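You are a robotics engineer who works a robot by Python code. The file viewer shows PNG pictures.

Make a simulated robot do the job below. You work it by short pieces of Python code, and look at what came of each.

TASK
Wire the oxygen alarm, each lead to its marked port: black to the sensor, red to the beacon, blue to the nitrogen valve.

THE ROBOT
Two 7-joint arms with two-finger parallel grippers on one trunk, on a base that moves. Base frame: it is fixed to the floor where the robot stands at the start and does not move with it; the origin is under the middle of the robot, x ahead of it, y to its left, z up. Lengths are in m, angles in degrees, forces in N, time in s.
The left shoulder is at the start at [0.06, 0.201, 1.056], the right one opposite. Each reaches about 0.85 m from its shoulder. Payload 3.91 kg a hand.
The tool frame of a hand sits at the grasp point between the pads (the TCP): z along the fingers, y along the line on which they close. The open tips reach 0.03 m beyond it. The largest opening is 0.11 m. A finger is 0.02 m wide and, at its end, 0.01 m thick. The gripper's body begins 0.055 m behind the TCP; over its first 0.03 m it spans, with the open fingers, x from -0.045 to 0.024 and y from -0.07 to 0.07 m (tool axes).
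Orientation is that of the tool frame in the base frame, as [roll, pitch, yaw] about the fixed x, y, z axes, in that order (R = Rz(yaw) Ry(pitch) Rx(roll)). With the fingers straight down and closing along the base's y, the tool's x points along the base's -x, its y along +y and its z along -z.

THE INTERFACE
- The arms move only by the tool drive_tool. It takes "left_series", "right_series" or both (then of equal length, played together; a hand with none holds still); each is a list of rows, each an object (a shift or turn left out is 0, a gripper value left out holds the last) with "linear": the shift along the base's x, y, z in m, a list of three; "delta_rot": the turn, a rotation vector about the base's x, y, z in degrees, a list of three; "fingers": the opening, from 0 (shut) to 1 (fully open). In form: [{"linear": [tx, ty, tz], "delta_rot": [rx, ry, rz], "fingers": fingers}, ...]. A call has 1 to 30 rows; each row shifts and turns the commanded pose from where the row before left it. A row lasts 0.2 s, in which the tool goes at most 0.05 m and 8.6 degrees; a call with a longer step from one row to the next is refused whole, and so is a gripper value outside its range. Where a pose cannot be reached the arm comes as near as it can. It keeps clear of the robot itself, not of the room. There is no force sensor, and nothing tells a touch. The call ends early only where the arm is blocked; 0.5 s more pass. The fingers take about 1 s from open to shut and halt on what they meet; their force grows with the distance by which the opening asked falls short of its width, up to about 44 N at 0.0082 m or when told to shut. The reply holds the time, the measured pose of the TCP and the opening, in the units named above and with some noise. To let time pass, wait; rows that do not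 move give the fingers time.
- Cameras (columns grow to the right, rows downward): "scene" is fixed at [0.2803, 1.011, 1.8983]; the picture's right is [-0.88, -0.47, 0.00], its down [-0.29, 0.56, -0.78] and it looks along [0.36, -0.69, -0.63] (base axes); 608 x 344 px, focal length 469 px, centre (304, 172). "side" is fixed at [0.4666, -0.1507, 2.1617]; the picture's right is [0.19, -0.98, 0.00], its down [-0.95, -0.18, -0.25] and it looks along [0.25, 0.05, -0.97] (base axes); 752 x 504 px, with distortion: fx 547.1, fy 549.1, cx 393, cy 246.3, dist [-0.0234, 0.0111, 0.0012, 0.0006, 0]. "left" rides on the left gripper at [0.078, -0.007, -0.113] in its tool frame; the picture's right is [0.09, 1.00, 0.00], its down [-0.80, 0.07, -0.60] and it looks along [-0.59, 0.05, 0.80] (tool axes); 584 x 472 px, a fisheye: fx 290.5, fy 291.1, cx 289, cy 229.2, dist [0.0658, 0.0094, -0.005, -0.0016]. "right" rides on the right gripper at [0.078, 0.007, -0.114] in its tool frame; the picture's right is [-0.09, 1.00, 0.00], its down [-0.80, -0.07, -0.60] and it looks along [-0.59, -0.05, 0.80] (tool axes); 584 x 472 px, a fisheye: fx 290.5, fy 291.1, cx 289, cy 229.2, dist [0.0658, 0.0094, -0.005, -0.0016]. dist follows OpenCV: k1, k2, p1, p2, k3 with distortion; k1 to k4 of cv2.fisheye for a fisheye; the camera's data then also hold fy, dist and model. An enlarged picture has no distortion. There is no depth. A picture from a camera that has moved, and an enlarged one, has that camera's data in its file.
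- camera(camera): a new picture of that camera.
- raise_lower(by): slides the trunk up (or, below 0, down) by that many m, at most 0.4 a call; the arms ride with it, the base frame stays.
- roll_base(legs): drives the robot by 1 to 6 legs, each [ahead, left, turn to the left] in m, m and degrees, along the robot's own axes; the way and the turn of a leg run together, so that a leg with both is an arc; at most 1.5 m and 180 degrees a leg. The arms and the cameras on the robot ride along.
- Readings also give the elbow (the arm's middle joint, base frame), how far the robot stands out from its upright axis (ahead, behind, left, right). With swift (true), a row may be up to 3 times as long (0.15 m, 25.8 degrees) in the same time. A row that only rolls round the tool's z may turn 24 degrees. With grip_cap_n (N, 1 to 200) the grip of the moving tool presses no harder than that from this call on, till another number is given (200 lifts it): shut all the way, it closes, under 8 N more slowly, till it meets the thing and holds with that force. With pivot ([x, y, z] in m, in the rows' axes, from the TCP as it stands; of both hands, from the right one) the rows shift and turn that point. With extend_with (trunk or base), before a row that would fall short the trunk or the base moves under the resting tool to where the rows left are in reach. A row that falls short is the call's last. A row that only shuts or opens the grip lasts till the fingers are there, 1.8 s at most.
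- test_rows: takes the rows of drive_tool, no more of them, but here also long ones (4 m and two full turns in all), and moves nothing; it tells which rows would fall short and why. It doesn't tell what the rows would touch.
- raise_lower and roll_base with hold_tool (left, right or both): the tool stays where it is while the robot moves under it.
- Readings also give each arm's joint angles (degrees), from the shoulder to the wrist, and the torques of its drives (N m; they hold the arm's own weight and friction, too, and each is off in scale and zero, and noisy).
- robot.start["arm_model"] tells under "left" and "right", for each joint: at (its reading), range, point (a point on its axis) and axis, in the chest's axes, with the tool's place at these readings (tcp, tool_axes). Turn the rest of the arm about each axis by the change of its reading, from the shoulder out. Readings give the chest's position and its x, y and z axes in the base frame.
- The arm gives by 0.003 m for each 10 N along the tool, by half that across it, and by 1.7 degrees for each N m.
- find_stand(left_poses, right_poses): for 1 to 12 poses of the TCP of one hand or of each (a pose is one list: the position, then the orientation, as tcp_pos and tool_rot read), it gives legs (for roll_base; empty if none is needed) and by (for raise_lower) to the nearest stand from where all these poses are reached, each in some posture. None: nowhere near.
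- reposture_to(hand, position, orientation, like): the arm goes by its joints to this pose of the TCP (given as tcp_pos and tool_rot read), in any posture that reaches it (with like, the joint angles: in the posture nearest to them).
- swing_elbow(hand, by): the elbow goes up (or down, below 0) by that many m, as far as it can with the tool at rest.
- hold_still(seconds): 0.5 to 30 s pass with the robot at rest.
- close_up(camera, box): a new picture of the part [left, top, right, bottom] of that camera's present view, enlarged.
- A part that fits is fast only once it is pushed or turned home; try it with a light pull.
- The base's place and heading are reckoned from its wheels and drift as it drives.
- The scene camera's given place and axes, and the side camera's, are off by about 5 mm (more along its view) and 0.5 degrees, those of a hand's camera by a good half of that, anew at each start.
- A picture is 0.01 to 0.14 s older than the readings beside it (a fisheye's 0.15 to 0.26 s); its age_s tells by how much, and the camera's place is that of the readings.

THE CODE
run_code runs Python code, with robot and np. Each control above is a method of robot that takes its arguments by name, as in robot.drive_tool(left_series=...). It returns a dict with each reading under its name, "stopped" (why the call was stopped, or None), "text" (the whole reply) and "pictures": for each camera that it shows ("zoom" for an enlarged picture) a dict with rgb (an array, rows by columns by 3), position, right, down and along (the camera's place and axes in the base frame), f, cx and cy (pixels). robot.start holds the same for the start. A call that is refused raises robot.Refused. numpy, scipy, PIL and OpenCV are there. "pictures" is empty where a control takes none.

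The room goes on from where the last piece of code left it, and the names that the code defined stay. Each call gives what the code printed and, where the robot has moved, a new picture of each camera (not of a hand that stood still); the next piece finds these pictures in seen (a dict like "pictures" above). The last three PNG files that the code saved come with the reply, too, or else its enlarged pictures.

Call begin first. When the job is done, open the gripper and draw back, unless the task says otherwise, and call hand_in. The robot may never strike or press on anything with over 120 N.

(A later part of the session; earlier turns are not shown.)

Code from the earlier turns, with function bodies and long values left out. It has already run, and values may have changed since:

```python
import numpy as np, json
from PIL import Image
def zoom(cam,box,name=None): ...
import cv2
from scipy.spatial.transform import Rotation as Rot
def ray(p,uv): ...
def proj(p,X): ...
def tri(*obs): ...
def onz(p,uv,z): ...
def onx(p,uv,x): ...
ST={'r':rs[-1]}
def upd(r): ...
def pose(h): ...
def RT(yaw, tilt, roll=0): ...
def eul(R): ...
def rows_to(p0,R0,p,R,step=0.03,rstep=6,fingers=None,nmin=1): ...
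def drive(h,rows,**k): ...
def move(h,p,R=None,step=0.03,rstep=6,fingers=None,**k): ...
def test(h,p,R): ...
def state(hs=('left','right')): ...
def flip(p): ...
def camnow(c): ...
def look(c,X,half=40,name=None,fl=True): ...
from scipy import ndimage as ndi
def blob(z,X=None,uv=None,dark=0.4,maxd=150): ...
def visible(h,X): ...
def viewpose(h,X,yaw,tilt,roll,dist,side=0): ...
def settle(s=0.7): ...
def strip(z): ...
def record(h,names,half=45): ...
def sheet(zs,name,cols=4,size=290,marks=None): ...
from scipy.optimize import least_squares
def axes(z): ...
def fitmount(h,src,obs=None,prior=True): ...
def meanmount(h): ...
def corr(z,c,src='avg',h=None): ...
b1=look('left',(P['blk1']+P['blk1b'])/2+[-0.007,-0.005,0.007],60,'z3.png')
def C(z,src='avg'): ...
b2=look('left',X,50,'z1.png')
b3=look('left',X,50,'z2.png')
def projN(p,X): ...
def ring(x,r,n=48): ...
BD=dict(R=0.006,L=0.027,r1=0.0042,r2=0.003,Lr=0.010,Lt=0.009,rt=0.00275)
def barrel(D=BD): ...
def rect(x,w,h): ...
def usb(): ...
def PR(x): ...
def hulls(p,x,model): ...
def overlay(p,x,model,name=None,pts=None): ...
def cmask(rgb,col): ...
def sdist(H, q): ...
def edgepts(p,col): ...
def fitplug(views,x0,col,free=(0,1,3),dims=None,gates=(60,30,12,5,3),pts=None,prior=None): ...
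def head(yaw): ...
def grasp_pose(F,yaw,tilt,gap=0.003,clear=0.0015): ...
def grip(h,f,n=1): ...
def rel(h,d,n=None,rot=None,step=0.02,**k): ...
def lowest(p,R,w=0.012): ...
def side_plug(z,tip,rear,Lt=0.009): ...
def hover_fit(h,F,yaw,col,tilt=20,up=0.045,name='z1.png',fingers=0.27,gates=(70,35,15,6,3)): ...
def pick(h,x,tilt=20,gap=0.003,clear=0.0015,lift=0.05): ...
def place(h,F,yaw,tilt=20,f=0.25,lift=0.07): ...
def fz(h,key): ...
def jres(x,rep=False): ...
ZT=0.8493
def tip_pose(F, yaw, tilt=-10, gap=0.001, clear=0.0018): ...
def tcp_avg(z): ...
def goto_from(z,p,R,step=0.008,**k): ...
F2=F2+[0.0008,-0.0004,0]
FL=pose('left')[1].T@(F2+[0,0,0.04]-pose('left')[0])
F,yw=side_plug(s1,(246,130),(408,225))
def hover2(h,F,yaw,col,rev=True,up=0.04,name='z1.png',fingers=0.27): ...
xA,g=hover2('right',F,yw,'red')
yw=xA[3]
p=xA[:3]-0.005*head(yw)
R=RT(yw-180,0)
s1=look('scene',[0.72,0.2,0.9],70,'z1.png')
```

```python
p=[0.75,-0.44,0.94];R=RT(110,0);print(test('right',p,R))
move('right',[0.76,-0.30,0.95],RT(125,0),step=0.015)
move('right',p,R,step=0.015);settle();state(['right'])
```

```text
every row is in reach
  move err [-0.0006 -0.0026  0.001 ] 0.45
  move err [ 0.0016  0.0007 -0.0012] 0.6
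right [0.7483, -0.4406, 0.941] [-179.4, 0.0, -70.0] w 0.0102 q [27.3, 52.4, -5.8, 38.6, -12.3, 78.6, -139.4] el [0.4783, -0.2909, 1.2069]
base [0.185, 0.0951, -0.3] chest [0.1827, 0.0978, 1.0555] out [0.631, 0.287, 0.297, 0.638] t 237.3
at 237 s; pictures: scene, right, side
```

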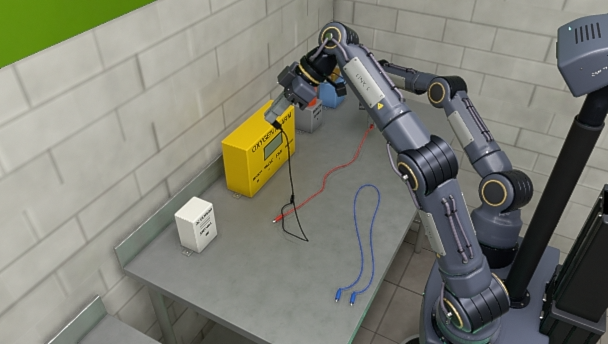

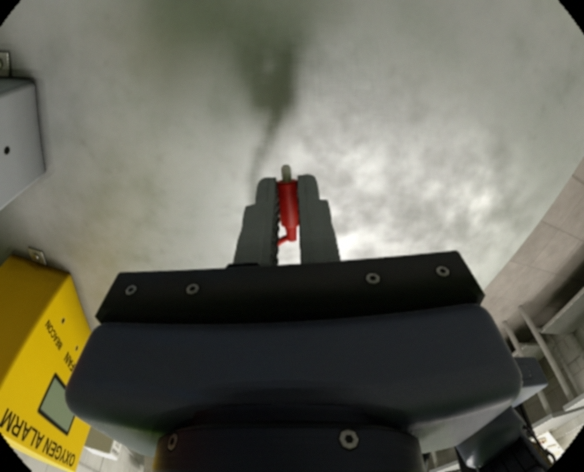

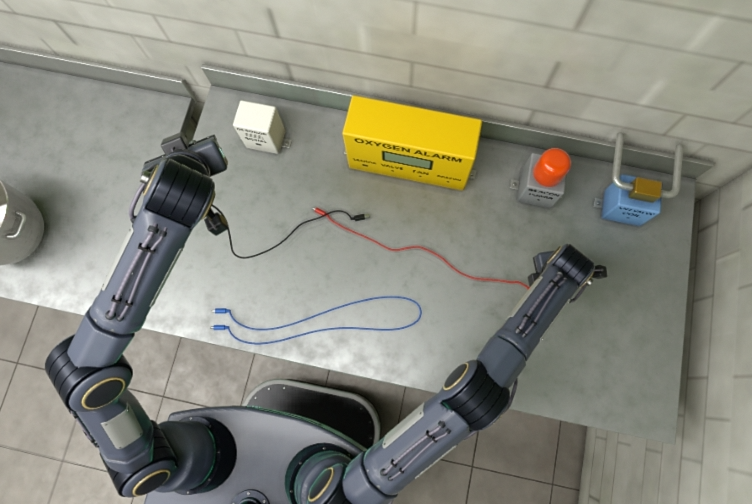

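```python
s1=look('side',[0.83,0.07,0.85],55,'z1.png');s2=look('scene',[0.83,0.07,0.86],50,'z2.png')
```

```text
at 237 s; pictures: z1.png, z2.png
```

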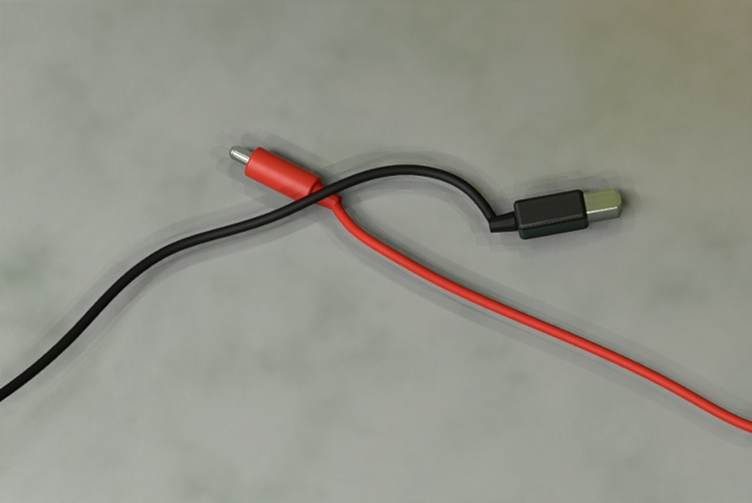

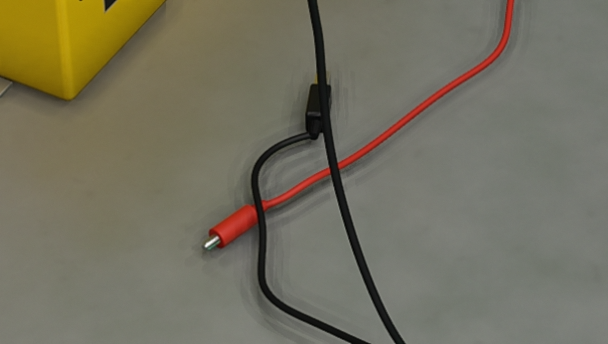

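```python
p,R=[0.76,0.27,1.46],RT(25,62);print(test('left',p,R))
move('left',p,R,step=0.012);settle();state(['left'])
s1=look('side',[0.83,0.07,0.85],55,'z1.png');s2=look('scene',[0.83,0.07,0.86],50,'z2.png')
```

```text
every row is in reach
  move err [-0.0013 -0.0015  0.0003] 0.51
left [0.7612, 0.2715, 1.4596] [179.9, 62.4, -154.9] w 0.0067 q [-39.4, 28.9, -5.6, 34.9, -61.3, 79.7, 39.1] el [0.3676, 0.3017, 1.3688]
base [0.185, 0.0951, -0.3] chest [0.1826, 0.0979, 1.0555] out [0.631, 0.287, 0.298, 0.638] t 240.9
at 241 s; pictures: scene, left, side, z1.png, z2.png
```

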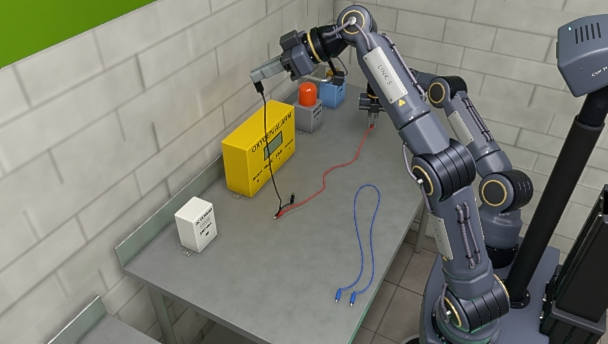

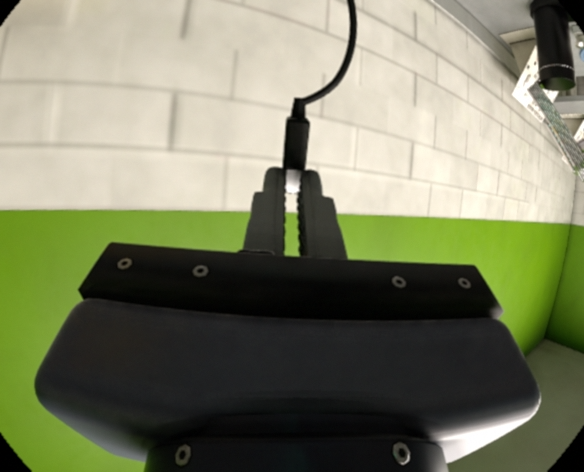

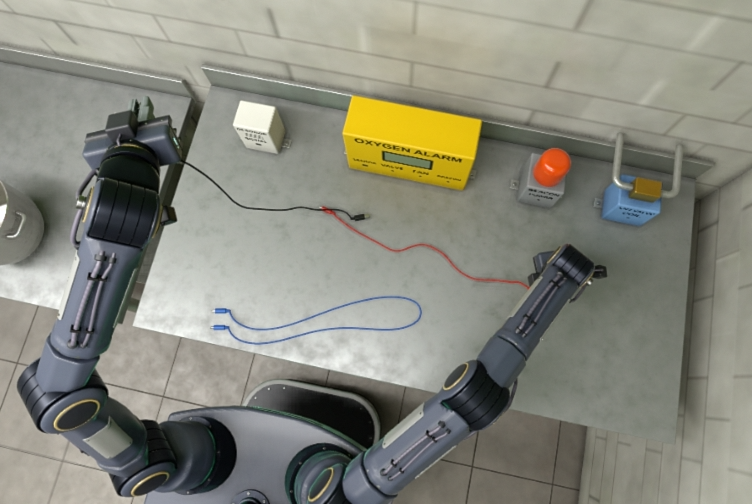

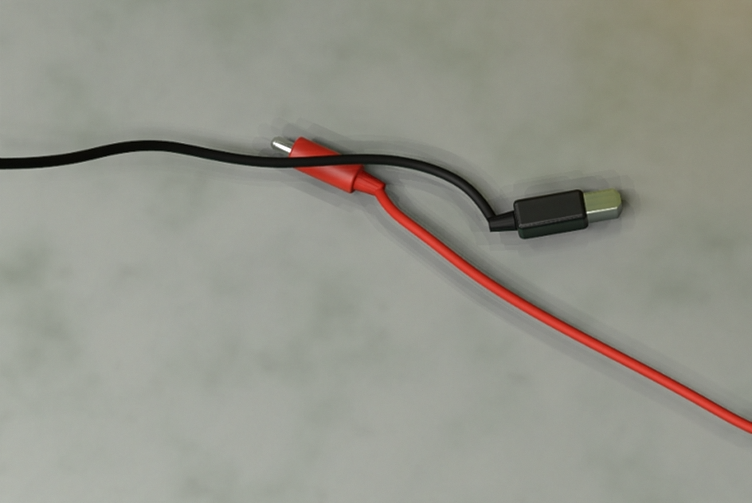

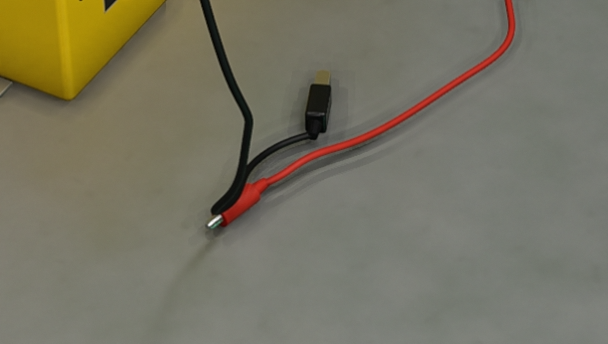

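```python
p=[0.66,-0.54,0.92];R=RT(105,0);print(test('right',p,R))
move('right',p,R,step=0.012)
move('right',[0.72,-0.46,0.91],RT(125,0),step=0.015)
move('right',[0.72,-0.46,ZT+0.0345],RT(125,0),step=0.008)
grip('right',0.25,2);rel('right',[0,0,0.08])
move('right',[0.70,-0.15,1.02],RT(40,15));settle();state(['right'])
s1=look('side',[0.80,0.0,0.85],70,'z1.png')
```

```text
every row is in reach
right [0.6996, -0.1514, 1.0211] [-180.0, 15.0, -140.0] w 0.0274 q [-9.6, 23.9, -16.3, 91.4, -3.3, 53.1, -45.0] el [0.3705, -0.189, 1.3535]
base [0.185, 0.0951, -0.3] chest [0.1816, 0.0976, 1.0555] out [0.614, 0.287, 0.298, 0.343] t 254.2
at 254 s; pictures: scene, right, side, z1.png
```

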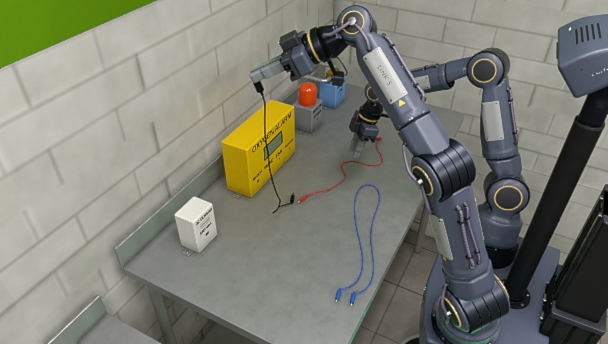

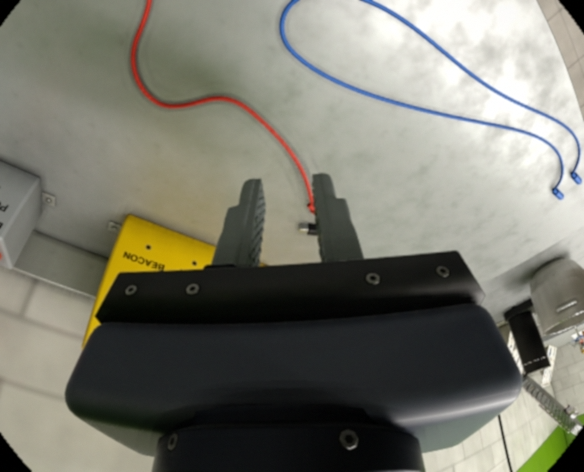

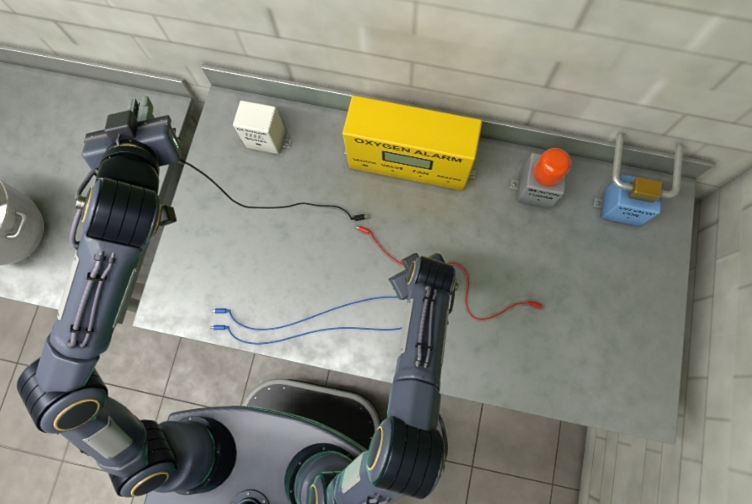

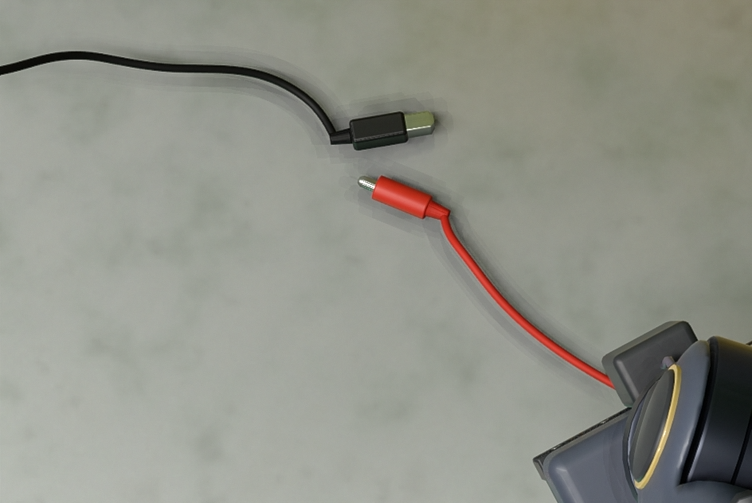

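```python
F,yw=side_plug(s1,(358,181),(448,215));print(F,yw)
xB=hover_fit('right',F,yw,'red',tilt=20,fingers=0.175);state(['right'])
```

```text
[0.8269 0.0017 0.8553] 79.61689180398446
  move err [ 0.0001 -0.0015  0.0018] 0.24
  move err [0.0006 0.0014 0.0013] 0.23
fit [ 0.8236  0.0034  0.8553 78.4059  0.    ] n 176 rms px 0.82 {}
right [0.8196, -0.0368, 0.9266] [-180.0, 20.1, -100.6] w 0.0192 q [-2.4, 55.9, -0.5, 58.3, 0.0, 62.1, -78.0] el [0.5202, -0.1586, 1.2397]
base [0.185, 0.0951, -0.3] chest [0.1821, 0.0978, 1.0555] out [0.695, 0.287, 0.298, 0.32] t 258.8
at 259 s; pictures: scene, right, side, z1.png
```

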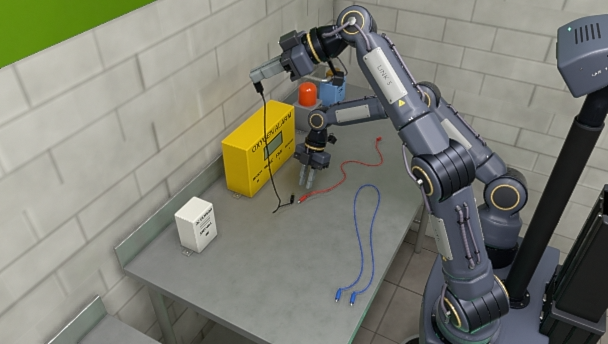

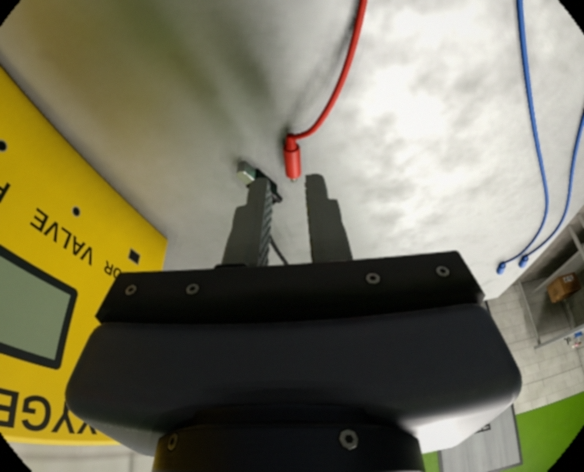

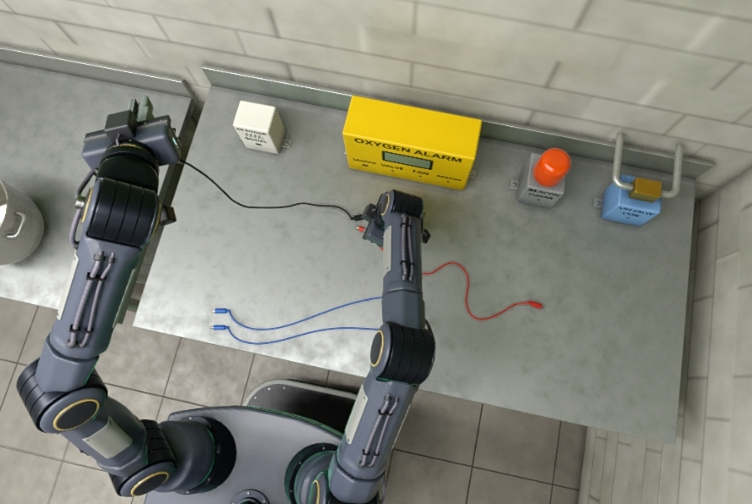

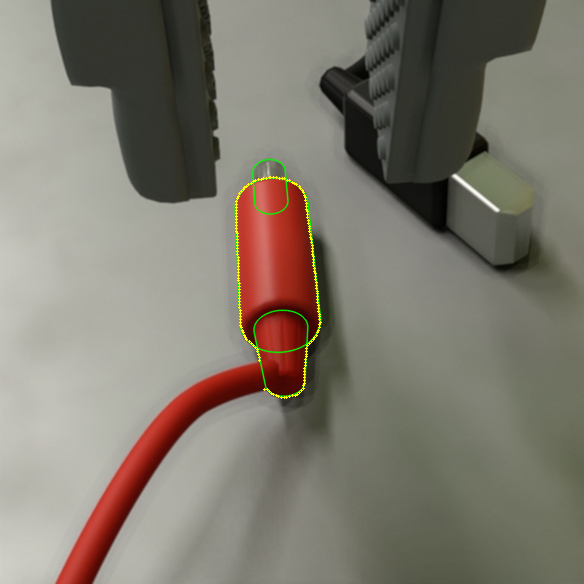

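```python
pick('right',xB,gap=0.005)
move('right',[0.83,-0.13,0.96],RT(45,20),step=0.02)
place('right',[0.86,-0.22,0],15)
move('right',[0.62,-0.15,1.08],RT(10,25));settle();state()
Rp=Rot.from_euler('ZX',[30,30],degrees=True).as_matrix()
H=np.array([0.70,0.12,1.10])
RG=RT(30,-10,-60);FL=np.array([0.0104,0,0.0265]);pG=H-RG@FL
def recv_pose(H,Rp,tilt=30,gap=0.0035,below=0.005):
    # lowest finger corner 'below' under the plug's axis
    R0=RT(0,tilt);K=np.array([-(gap+0.0192*np.cos(np.radians(tilt))),0,-below])
    return H+Rp@(K-R0@np.array([0.0096,0,0.03])),Rp@R0
pR,RR=recv_pose(H,Rp)
print(pG,test('left',pG,RG));print(pR,test('right',pR,RR))
```

```text
move err [-0.002   0.0004 -0.0015] 0.34
width 0.0097
left [0.7601, 0.2719, 1.4604] [-180.0, 62.4, -154.8] w 0.0067 q [-39.3, 29.1, -5.6, 34.7, -61.2, 79.7, 39.0] el [0.3666, 0.3003, 1.3697]
right [0.619, -0.1501, 1.0798] [-179.9, 25.2, -170.0] w 0.0274 q [-34.2, 1.2, -31.5, 111.8, -21.1, 44.2, 0.5] el [0.2457, -0.215, 1.3762]
base [0.185, 0.0951, -0.3] chest [0.1821, 0.0972, 1.0569] out [0.615, 0.287, 0.298, 0.379] t 273.5
[0.7023 0.1456 1.1121] every row is in reach
[0.6832 0.0954 1.1223] every row is in reach
at 273 s; pictures: scene, right, side
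```

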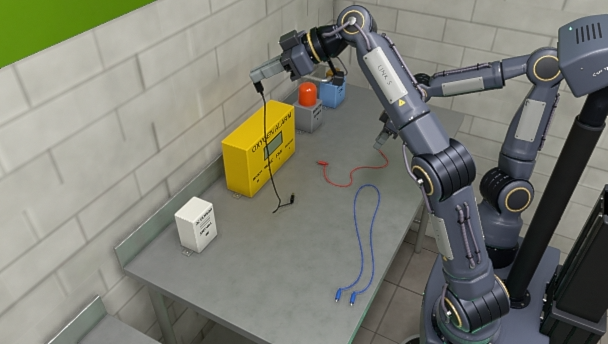

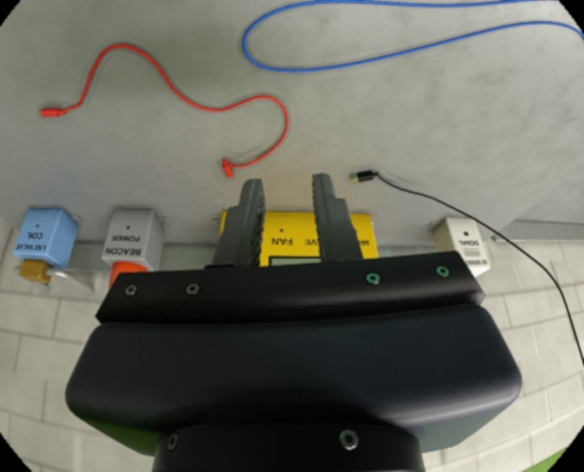

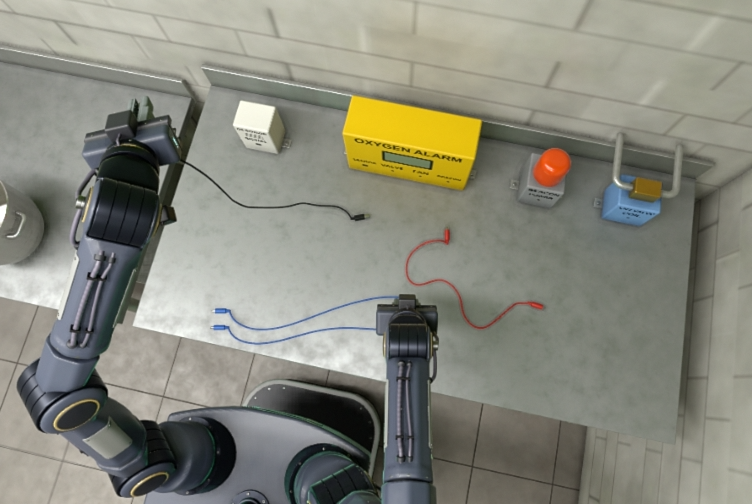

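```python
move('left',[0.72,0.24,1.25],RT(30,20,-30),step=0.02,rstep=4)
move('left',pG,RG,step=0.015,rstep=4)
pR,RR=recv_pose(H,Rp,below=0.010)
pre=pR-0.055*RR[:,2]
print(test('right',pre,RR))
move('right',pre-0.04*RR[:,2],RR,fingers=0.3);move('right',pre,RR,step=0.012);settle();state()
print(test('right',pR,RR))
hr=look('right',H-0.008*Rp[:,0],60);hl=look('left',H-0.008*Rp[:,0],60)
xH=np.r_[H,30,0,30]
Image.fromarray(np.hstack([overlay(C(hr),xH,usb()),overlay(C(hl),xH,usb())])).save('z1.png')
```

```text
move err [ 0.002  -0.0005  0.0016] 0.41
every row is in reach
  move err [ 0.0002 -0.0038 -0.0011] 0.37
  move err [-0.0002  0.0034 -0.0006] 0.1
left [0.7003, 0.1446, 1.1094] [-119.9, -4.8, -158.9] w 0.0067 q [8.5, 24.5, 18.4, 96.7, 41.1, 43.8, 1.1] el [0.3775, 0.4232, 1.3395]
right [0.6701, 0.0606, 1.1587] [146.3, 25.7, -166.2] w 0.0333 q [-33.3, 19.2, -20.5, 88.8, 26.0, 57.7, -20.4] el [0.3308, -0.1516, 1.3769]
base [0.185, 0.0951, -0.3] chest [0.1818, 0.0982, 1.0562] out [0.551, 0.287, 0.399, 0.318] t 284.7
every row is in reach
at 285 s; pictures: scene, right, left, side, z1.png
```

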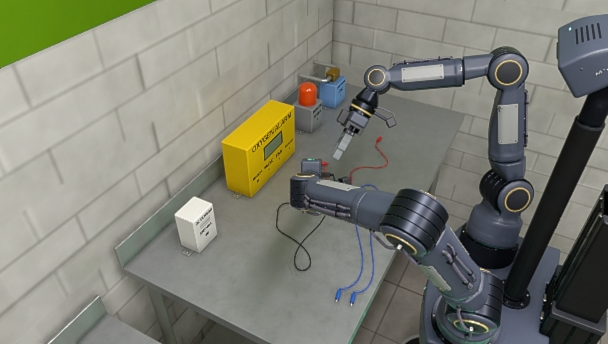

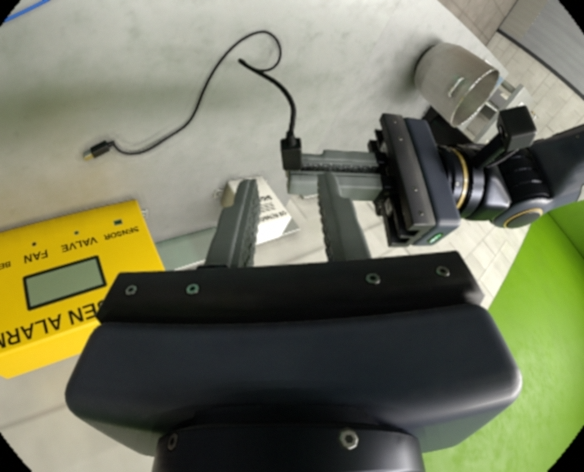

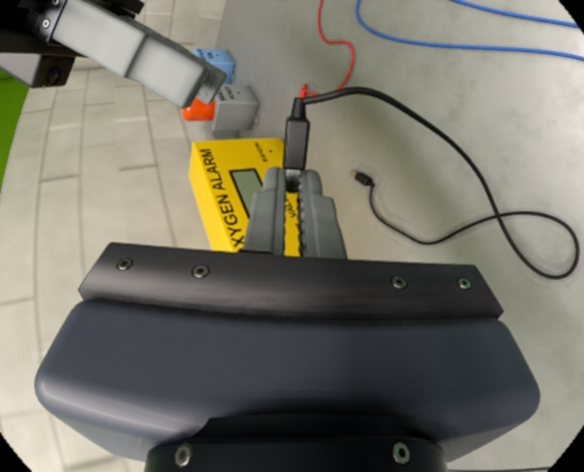

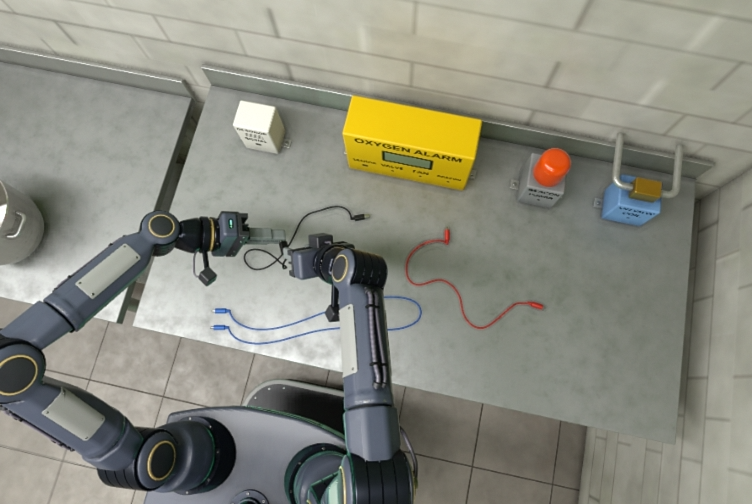

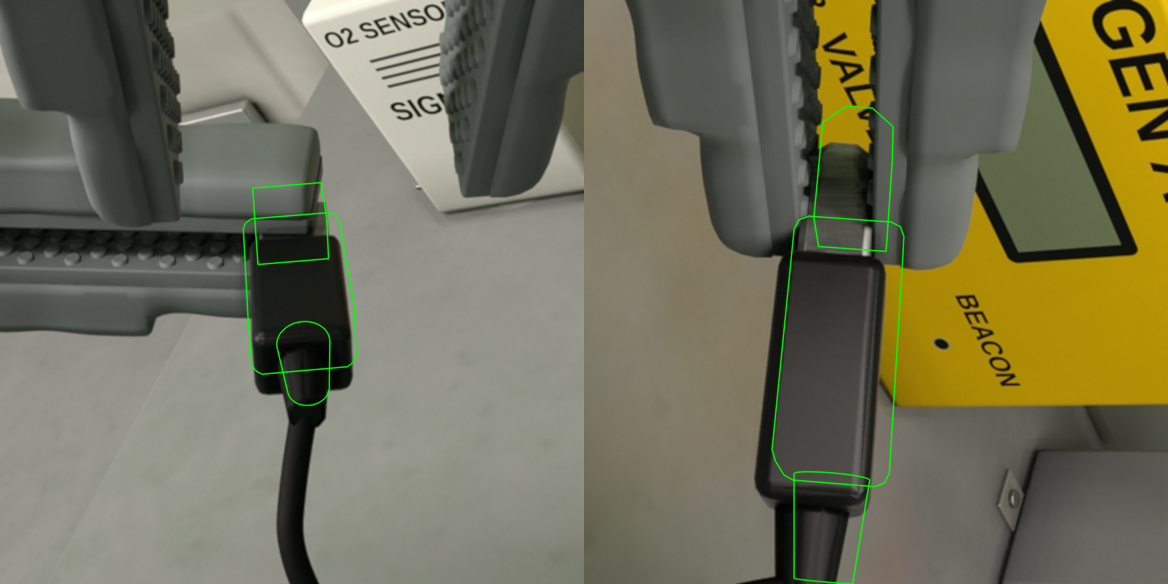

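```python
def darkpts(p,th):
    a=ndi.gaussian_filter(p['rgb'].astype(float),(1,1,0)).max(2);m=(a<th)
    m=ndi.binary_fill_holes(ndi.binary_closing(m,iterations=2)).astype(np.uint8)
    m2=cv2.resize(m,None,fx=2,fy=2,interpolation=cv2.INTER_NEAREST)
    cs,_=cv2.findContours(m2,cv2.RETR_EXTERNAL,cv2.CHAIN_APPROX_NONE)
    q=(np.vstack([c[:,0] for c in cs if len(c)>200])[::6]-0.5)/2
    Hh,W=m.shape;return q[(q[:,0]>4)&(q[:,1]>4)&(q[:,0]<W-5)&(q[:,1]<Hh-5)]
HR,HL=C(hr),C(hl)
tl,Rl_=tcp_avg(hl);H0=tl+Rl_@FL;print(H0)
print(hr['rgb'][300,[240,260,300,345,365]].tolist(),hl['rgb'][400,[165,185,230,285,305]].tolist())
x,m,d,sel=fitplug([HR,HL],np.r_[H0,30,0,30],'black',free=(0,1,2,3,4,5),pts=[darkpts(HR,55),darkpts(HL,75)],gates=(20,10,5,3))
Image.fromarray(np.hstack([overlay(HR,x,m,pts=sel[0]),overlay(HL,x,m,pts=sel[1])])).save('z1.png')
print(Rl_.T@(x[:3]-tl))
```

```text
[0.6985 0.1189 1.098 ]
[[77, 79, 75], [30, 31, 27], [28, 29, 24], [43, 41, 29], [148, 148, 139]] [[126, 118, 96], [20, 21, 19], [72, 69, 66], [60, 58, 54], [71, 66, 56]]
fit [ 0.6974  0.1206  1.0988 30.1675  0.1637 30.8012] n 259 rms px 1.21 {}
[0.0108 0.0003 0.0244]
at 285 s; pictures: z1.png
```

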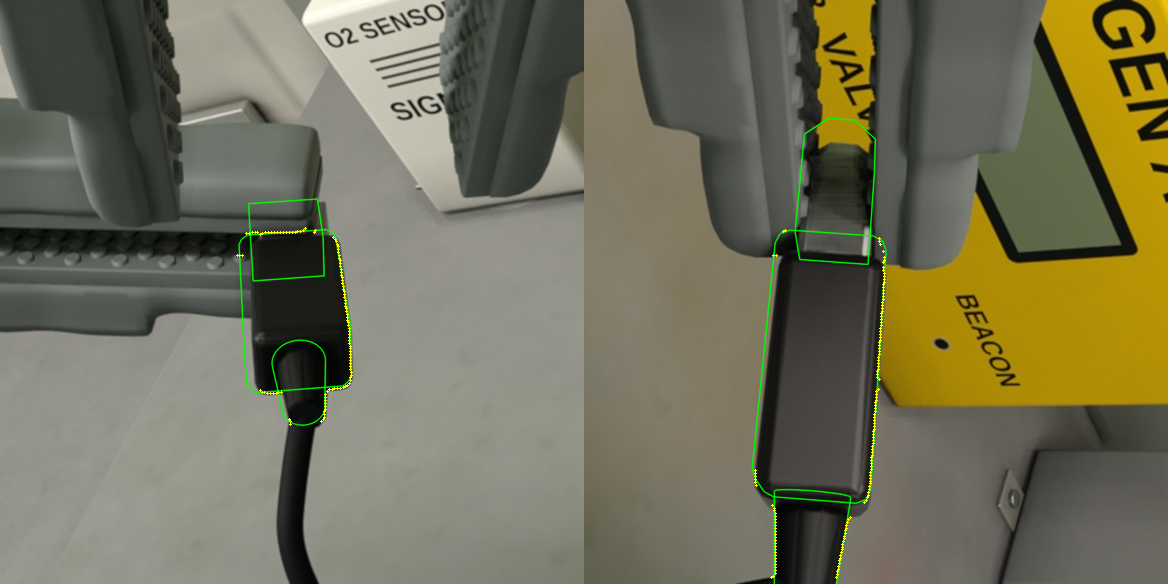

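```python
UD=dict(W=0.015,T=0.012,L=0.0255,f=0.0015,r1=0.004,r2=0.003,Lr=0.010)
def usb(D=None):
    D=D or UD;f,L,W,T=D['f'],D['L'],D['W'],D['T'];pts=[]
    for x0,sx in((-f,1),(-L+f,-1)):
        for a in (0,45,90):
            ca,sa=np.cos(np.radians(a)),np.sin(np.radians(a))
            for b in (0,45,90):
                pts.append(rect(x0+sx*f*sa,W-2*f+2*f*ca*np.cos(np.radians(b)),T-2*f+2*f*ca*np.sin(np.radians(b))))
    relf=np.vstack([ring(-L,D['r1']),ring(-L-D['Lr'],D['r2'])])
    tip=np.vstack([rect(0,0.012,0.008),rect(0.0112,0.012,0.008),rect(0.0135,0.0108,0.003)])
    return [np.vstack(pts),relf,tip]
def fitplug(views,x0,col,free=(0,1,3),dims=None,gates=(60,30,12,5,3),pts=None,prior=None,quiet=False):
    x0=np.array(x0,float);Q=pts or [edgepts(p,col) for p in views];D=dict(UD if col=='black' else BD);dims=dims or []
    def unpack(v):
        x=x0.copy();x[list(free)]=v[:len(free)];d=dict(D);d.update(zip(dims,v[len(free):]));return x,(usb(d) if col=='black' else barrel(d)),d
    def dist(v,i,q):
        x,m,_=unpack(v);return np.min([sdist(H,q) for H in hulls(views[i],x,m[:2])],0)
    v=np.r_[x0[list(free)],[D[k] for k in dims]];sc=np.r_[[0.001 if i<3 else 1 for i in free],[0.001]*len(dims)]
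    for g in gates:
        sel=[q[np.abs(dist(v,i,q))<g] for i,q in enumerate(Q)]
        v=least_squares(lambda v:np.concatenate([dist(v,i,q) for i,q in enumerate(sel)]+([prior(unpack(v)[0])] if prior else [])),v,x_scale=sc,loss='cauchy',f_scale=g/3).x
    x,m,d=unpack(v);e=np.concatenate([dist(v,i,q) for i,q in enumerate(sel)])
    if not quiet: print('fit',x,'n',len(e),'rms px',round(float(np.sqrt((e**2).mean())),2),{k:round(float(d[k]),5) for k in dims})
    return x,m,d,sel
V=[C(b1),C(b2),C(b3)]
x,m,d,sel=fitplug(V,[0.7155,0.3957,0.8573,92.2,0,90],'black',free=(0,1,2,3,4,5),dims=['W','T','L','r1','r2','Lr'],pts=[darkpts(V[0],42),darkpts(V[1],48),darkpts(V[2],75)],gates=(15,8,5,3))
Image.fromarray(np.hstack([overlay(v,x,m,pts=s_)[130:480,60:560] for v,s_ in zip(V,sel)])).save('z1.png')
```

```text
fit [ 0.7167  0.3961  0.8559 90.4461 -0.0247 88.8586] n 469 rms px 1.08 {'W': 0.01316, 'T': 0.01328, 'L': 0.0265, 'r1': 0.00383, 'r2': 0.00314, 'Lr': 0.00934}
at 285 s; pictures: z1.png
```

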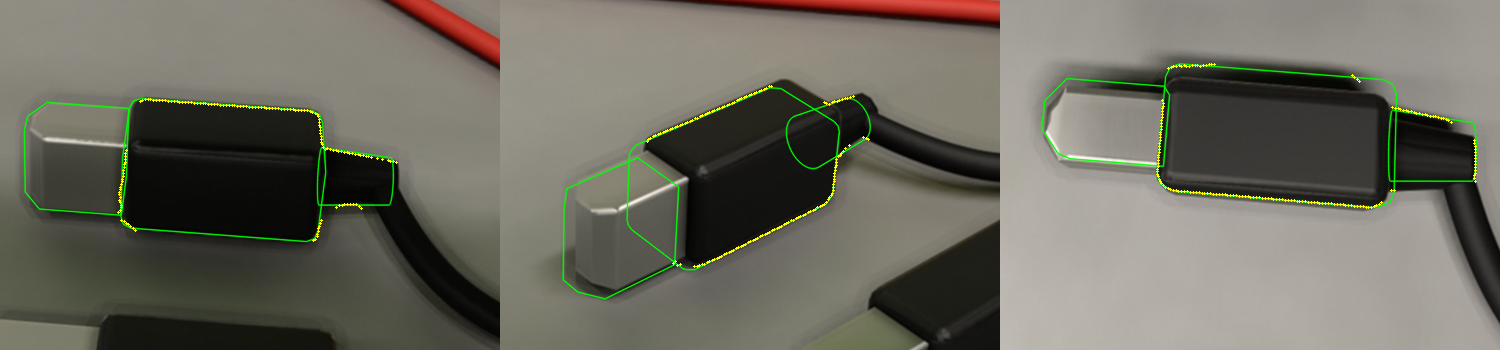

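```python
UD.update(W=0.015,T=0.012,L=0.026,f=0.0013,r1=0.004,r2=0.003,Lr=0.0098)
qL=np.array([(216,254),(276,259),(193,275),(182,380),(172,475),(300,280),(293,385),(285,485),(185,501),(276,508)],float)
qR=np.array([(270,237),(320,236),(251,260),(253,320),(255,380),(341,255),(346,310),(352,375),(272,393),(338,390),(305,425)],float)
pri=lambda x:(x[3:6]-[30,0,30])/1.0
x,m,d,sel=fitplug([HR,HL],np.r_[H0-0.002*Rp[:,0],30,0,30],'black',free=(0,1,2,3,4,5),pts=[qR,qL],gates=(60,30),prior=pri)
Image.fromarray(np.hstack([overlay(HR,x,m,pts=sel[0]),overlay(HL,x,m,pts=sel[1])])).save('z1.png')
print(Rl_.T@(x[:3]-tl));xH=x
```

```text
fit [ 0.6968  0.1192  1.0984 30.5697  0.3792 30.9649] n 21 rms px 4.2 {}
[0.0119 0.0002 0.0256]
at 285 s; pictures: z1.png
```

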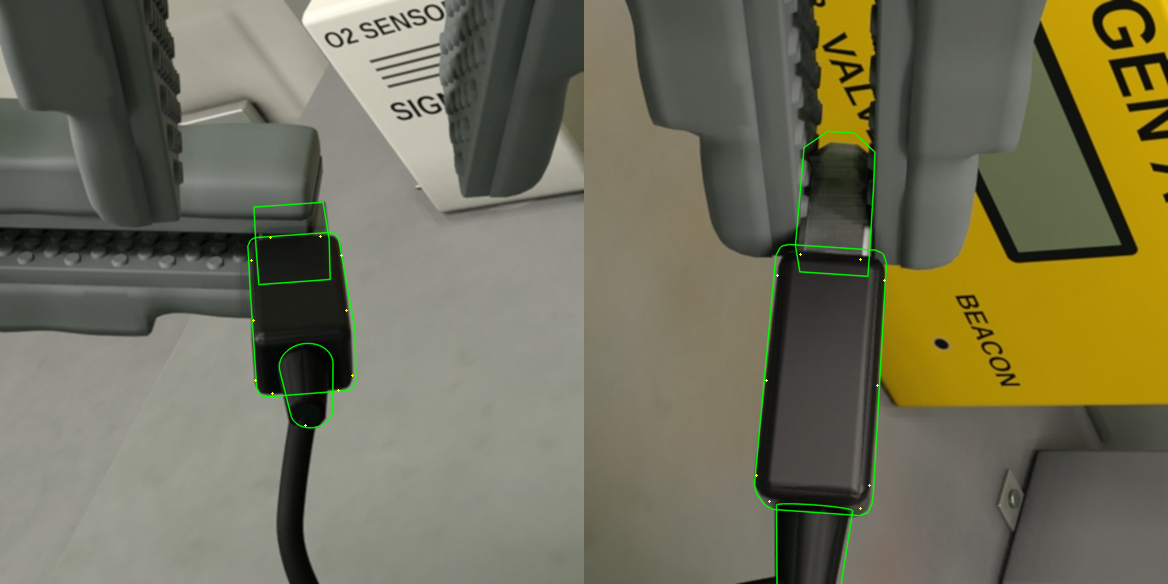

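```python
x,m,d,sel=fitplug([HR,HL],xH,'black',free=(0,1,2,3,4,5),dims=['W','T','L'],pts=[qR,qL],gates=(60,30),prior=pri);xH=x
pR,RR=recv_pose(xH[:3],Rp,gap=0.003,below=0.010)
goto_from(hr,pR,RR,step=0.008);settle();state()
hr2=look('right',xH[:3]-0.008*Rp[:,0],60);hl2=look('left',xH[:3]-0.008*Rp[:,0],75)
Image.fromarray(np.hstack([hr2['rgb'],hl2['rgb']])).save('z1.png')
```

```text
fit [ 0.6961  0.1184  1.0985 28.9601  0.2933 30.8787] n 21 rms px 1.01 {'W': 0.01442, 'T': 0.01162, 'L': 0.02438}
left [0.7006, 0.1446, 1.1096] [-119.8, -4.8, -158.9] w 0.0067 q [8.5, 24.5, 18.4, 96.6, 41.0, 43.8, 1.2] el [0.3775, 0.4232, 1.3395]
right [0.6793, 0.097, 1.1171] [146.4, 25.7, -166.2] w 0.0333 q [-33.5, 24.4, -18.2, 91.6, 28.8, 49.8, -22.1] el [0.3572, -0.1372, 1.3719]
base [0.185, 0.0951, -0.3] chest [0.1818, 0.0983, 1.0562] out [0.551, 0.287, 0.399, 0.298] t 287.4
at 287 s; pictures: scene, right, side, z1.png
```

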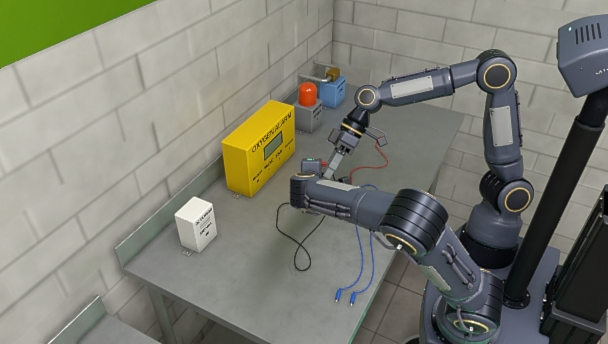

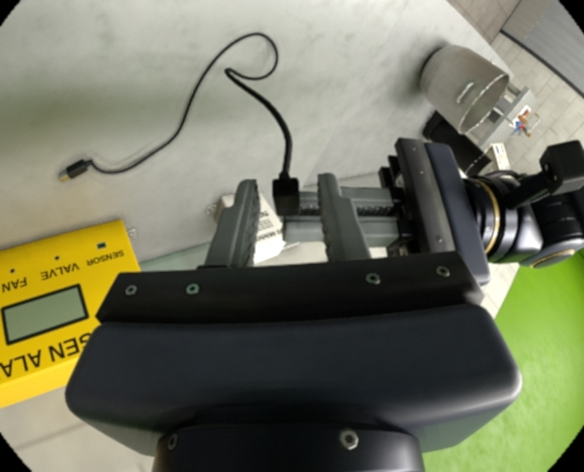

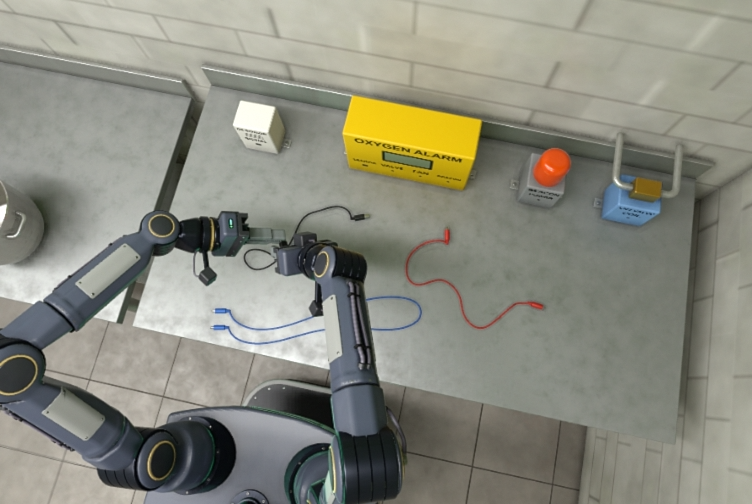

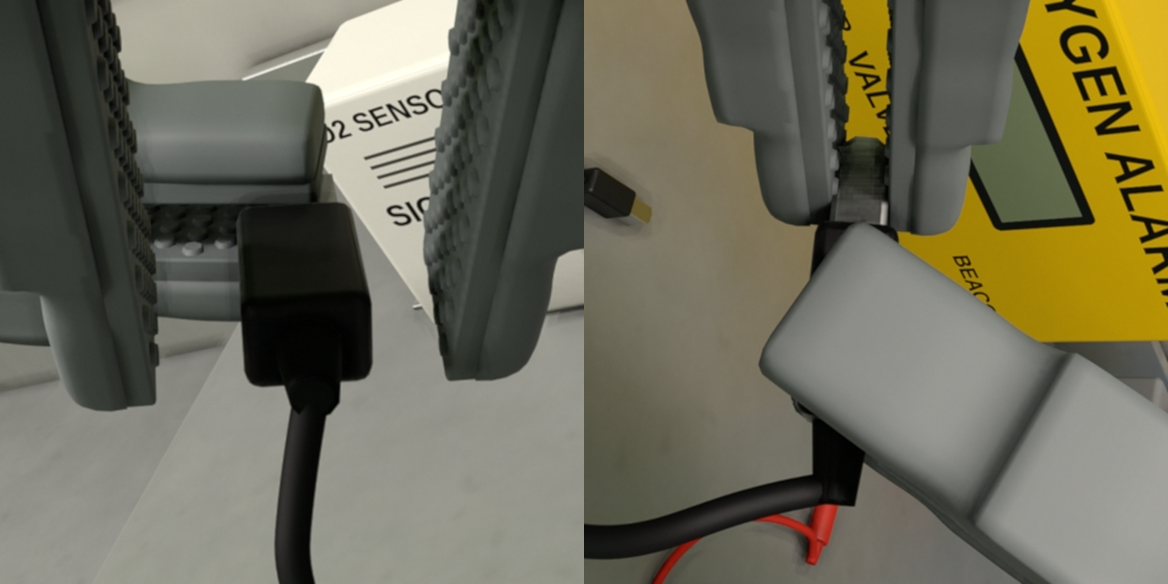

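```python
UD.update(W=0.0144,T=0.0118,L=0.0246)
rel('right',-0.0007*RR[:,1])
grip('right',0);print('right w',ST['r']['right_grip_width'])
grip('left',0.25,2);print('left w',ST['r']['left_grip_width'])
rel('left',0.012*Rp[:,0],n=2)
rel('left',0.01*Rp[:,0]+0.05*Rp[:,1],n=4);settle();state()
hr3=look('right',xH[:3]-0.004*Rp[:,0],45);hl3=look('left',xH[:3]-0.004*Rp[:,0],50)
Image.fromarray(np.hstack([hr3['rgb'],hl3['rgb']])).save('z1.png')
```

```text
right w 0.0138
left w 0.0277
left [0.7006, 0.1942, 1.1359] [-119.8, -4.8, -158.8] w 0.0277 q [12.6, 20.5, 16.7, 93.5, 39.7, 53.0, 2.0] el [0.3556, 0.4322, 1.3449]
right [0.679, 0.0951, 1.117] [146.3, 25.6, -166.2] w 0.0138 q [-33.4, 24.4, -18.2, 91.5, 28.8, 49.9, -22.2] el [0.3565, -0.1379, 1.3717]
base [0.185, 0.0951, -0.3] chest [0.1818, 0.0984, 1.0562] out [0.55, 0.287, 0.405, 0.297] t 293.2
at 293 s; pictures: scene, right, left, side, z1.png
```

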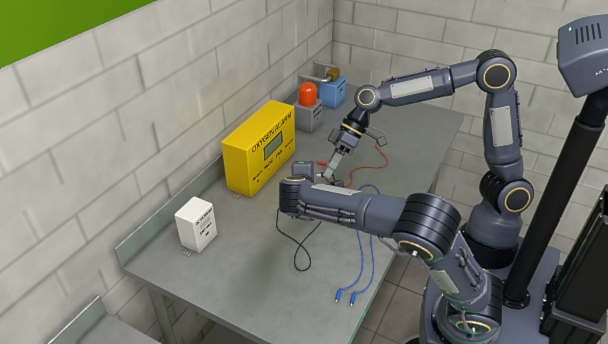

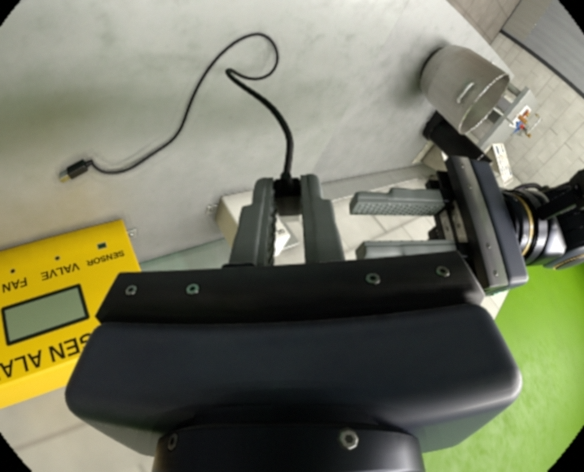

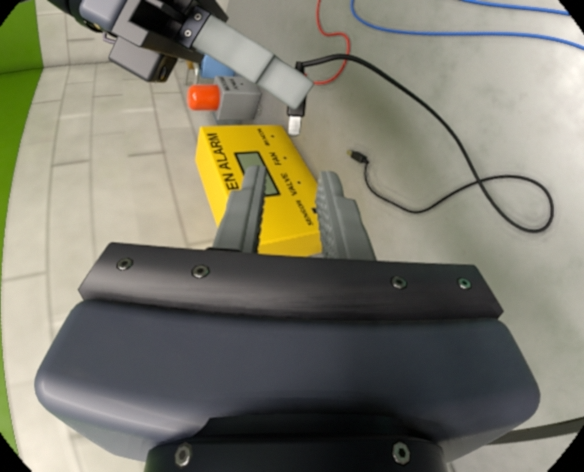

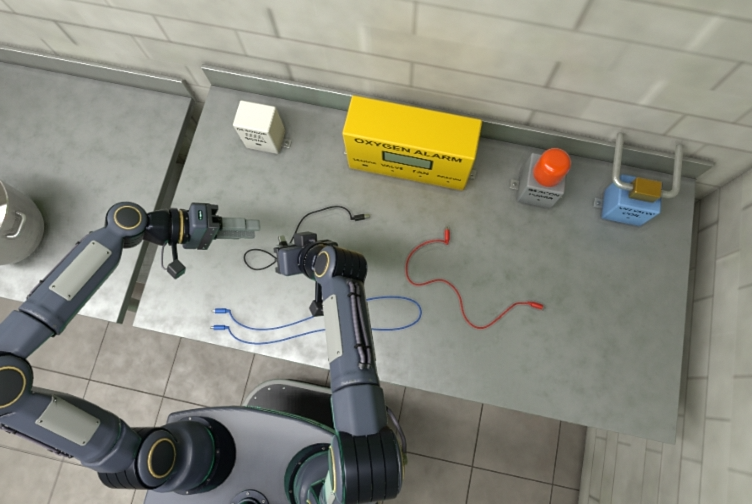

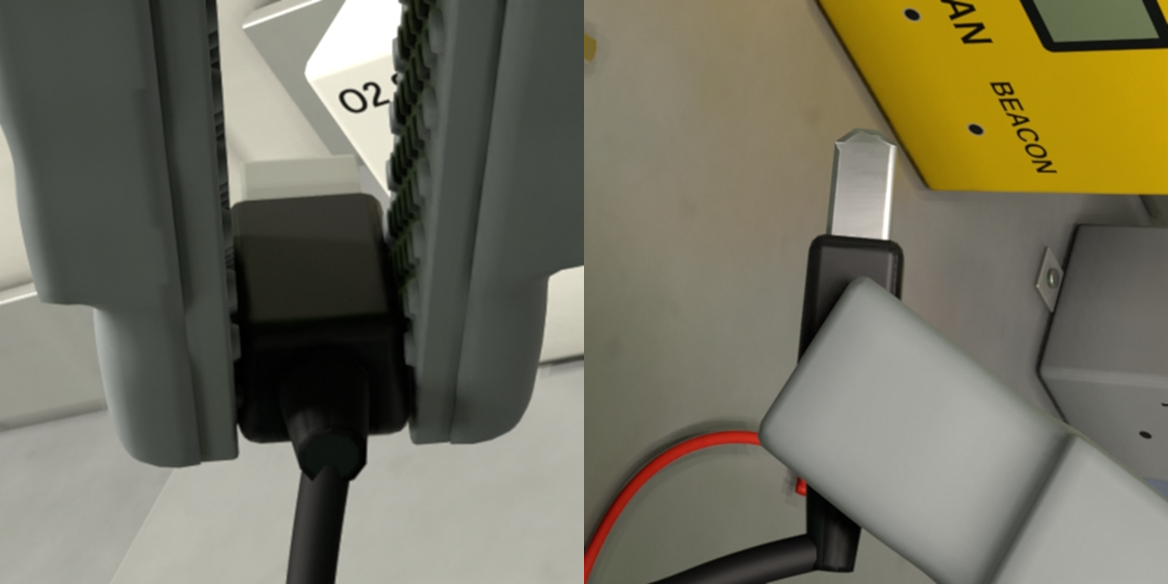

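```python
def fitpts(obs,x0,free=(0,1,2,3,4,5),prior=None):
    x0=np.array(x0,float)
    def res(v,rep=False):
        x=x0.copy();x[list(free)]=v;R=PR(x);out=[]
        for p,X,uv in obs:
            e=proj(p,x[:3]+R@np.array(X))-uv;out+=list(e)
            if rep: print('   ',X,e)
        if prior: out+=list(prior(x))
        return np.array(out)
    s=least_squares(res,x0[list(free)],x_scale=[0.001 if i<3 else 1 for i in free]);res(s.x,True)
    x=x0.copy();x[list(free)]=s.x;return x
def in_frame(p,t,R):
    q=dict(p);q['position']=R.T@(p['position']-t)
    for k in ('right','down','along'): q[k]=R.T@p[k]
    return q
# hand frame G: origin TCP, axes = world axes when the tool is at RT(0,30)
R30=RT(0,30)
def Gviews(zr,others=()):
    t,R=tcp_avg(zr);Rg=R@R30.T
    return [in_frame(C(z),t,Rg) for z in (zr,)+tuple(others)]
GR,GL=Gviews(hr3,[hl3])
obs=[(GL,(0.0112,0.006,0.004),(311,147)),(GL,(0.0112,0.006,-0.004),(252,143)),(GL,(0,0.006,0.004),(306,240)),(GL,(0,0.006,-0.004),(245,235)),(GL,(-0.0344,0.002,0),(252,570)),
(GR,(0.0112,0.006,0.004),(241,162)),(GR,(0.0112,-0.006,0.004),(355,155)),(GR,(-0.0344,0,0),(332,455))]
xg=fitpts(obs,[0.026,0,-0.021,0,0,0],prior=lambda x:[x[3]*3,x[5]*3]);print(xg)
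Image.fromarray(np.hstack([overlay(GR,xg,usb()),overlay(GL,xg,usb())])).save('z1.png')
print('finger front corner',R30@[-0.0096,0,0.03],'low corner',R30@[0.0096,0,0.03])
```

```text
(0.0112, 0.006, 0.004) [0.3006 5.0226]
    (0.0112, 0.006, -0.004) [-2.7746  3.2075]
    (0, 0.006, 0.004) [-2.6226  5.6497]
    (0, 0.006, -0.004) [-5.4409  4.501 ]
    (-0.0344, 0.002, 0) [-9.5848 -7.5127]
    (0.0112, 0.006, 0.004) [-2.5736 -3.6985]
    (0.0112, -0.006, 0.004) [ 1.5775 -2.5104]
    (-0.0344, 0, 0) [-1.4598 -9.6775]
[ 0.0283 -0.0002 -0.0214 -0.9297 -0.5914  1.0277]
finger front corner [ 0.0233  0.     -0.0212] low corner [ 0.0067  0.     -0.0308]
at 293 s; pictures: z1.png
```

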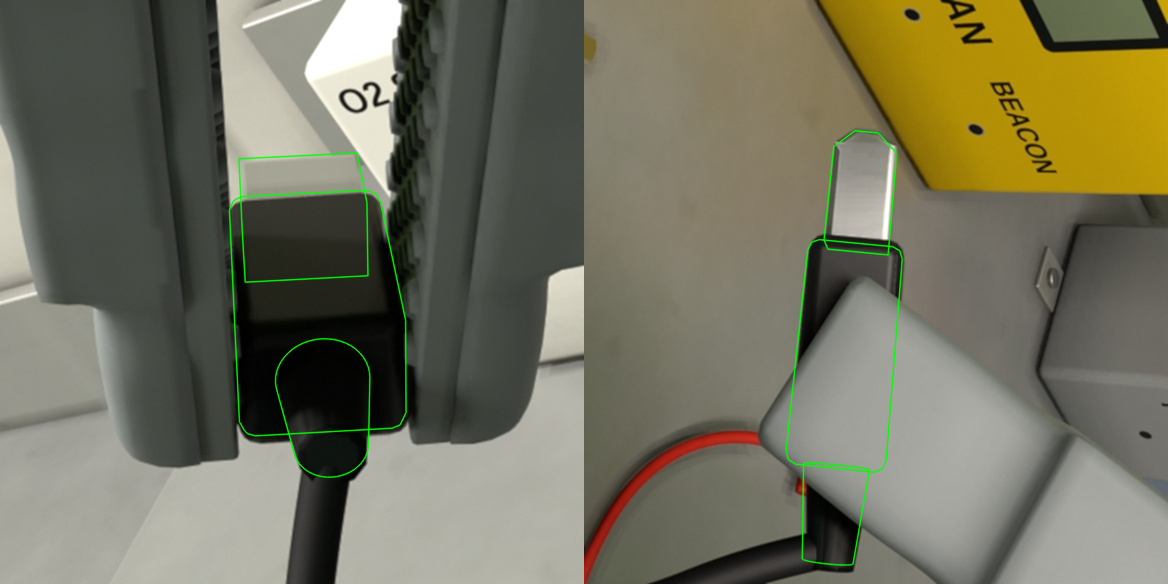

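```python
XG=xg.copy();XG[[3,5]]=0
move('left',[0.62,0.30,1.22],RT(10,5,-20))
move('left',[0.48,0.31,1.25],RT(0,0))
move('right',[0.70,-0.03,1.05],RT(0,30),step=0.02);state()
r=upd(robot.roll_base(legs=[[-0.005,0.32,0]]));settle();state()
print(test('right',[0.95,0.292,0.917],RT(0,30)))
```

```text
move err [0.0009 0.0017 0.0011] 0.64
  move err [-0.0004  0.0005  0.0021] 0.14
left [0.4791, 0.3079, 1.2491] [179.5, -0.1, 179.8] w 0.0277 q [-6.7, -7.0, 18.7, 89.0, -16.9, 106.0, 21.5] el [0.1989, 0.4191, 1.3681]
right [0.7004, -0.0305, 1.0479] [179.9, 30.1, -180.0] w 0.0138 q [-57.5, 29.3, -50.1, 103.9, -5.9, 30.6, 15.1] el [0.3273, -0.0722, 1.3838]
base [0.185, 0.0951, -0.3] chest [0.1798, 0.0972, 1.0559] out [0.544, 0.287, 0.395, 0.297] t 299.2
left [0.4783, 0.6187, 1.2485] [179.6, -0.1, 179.1] w 0.0277 q [-6.7, -7.0, 18.7, 89.0, -16.9, 106.0, 21.5] el [0.1975, 0.7311, 1.3709]
right [0.6951, 0.2773, 1.0492] [179.9, 30.2, 179.6] w 0.0138 q [-57.4, 29.2, -49.9, 103.7, -5.8, 30.8, 15.0] el [0.3236, 0.2372, 1.3832]
base [0.1767, 0.4095, -0.8] chest [0.1779, 0.4125, 1.0556] out [0.544, 0.287, 0.395, 0.297] t 302.3
every row is in reach
at 302 s; pictures: scene, right, left, side
```

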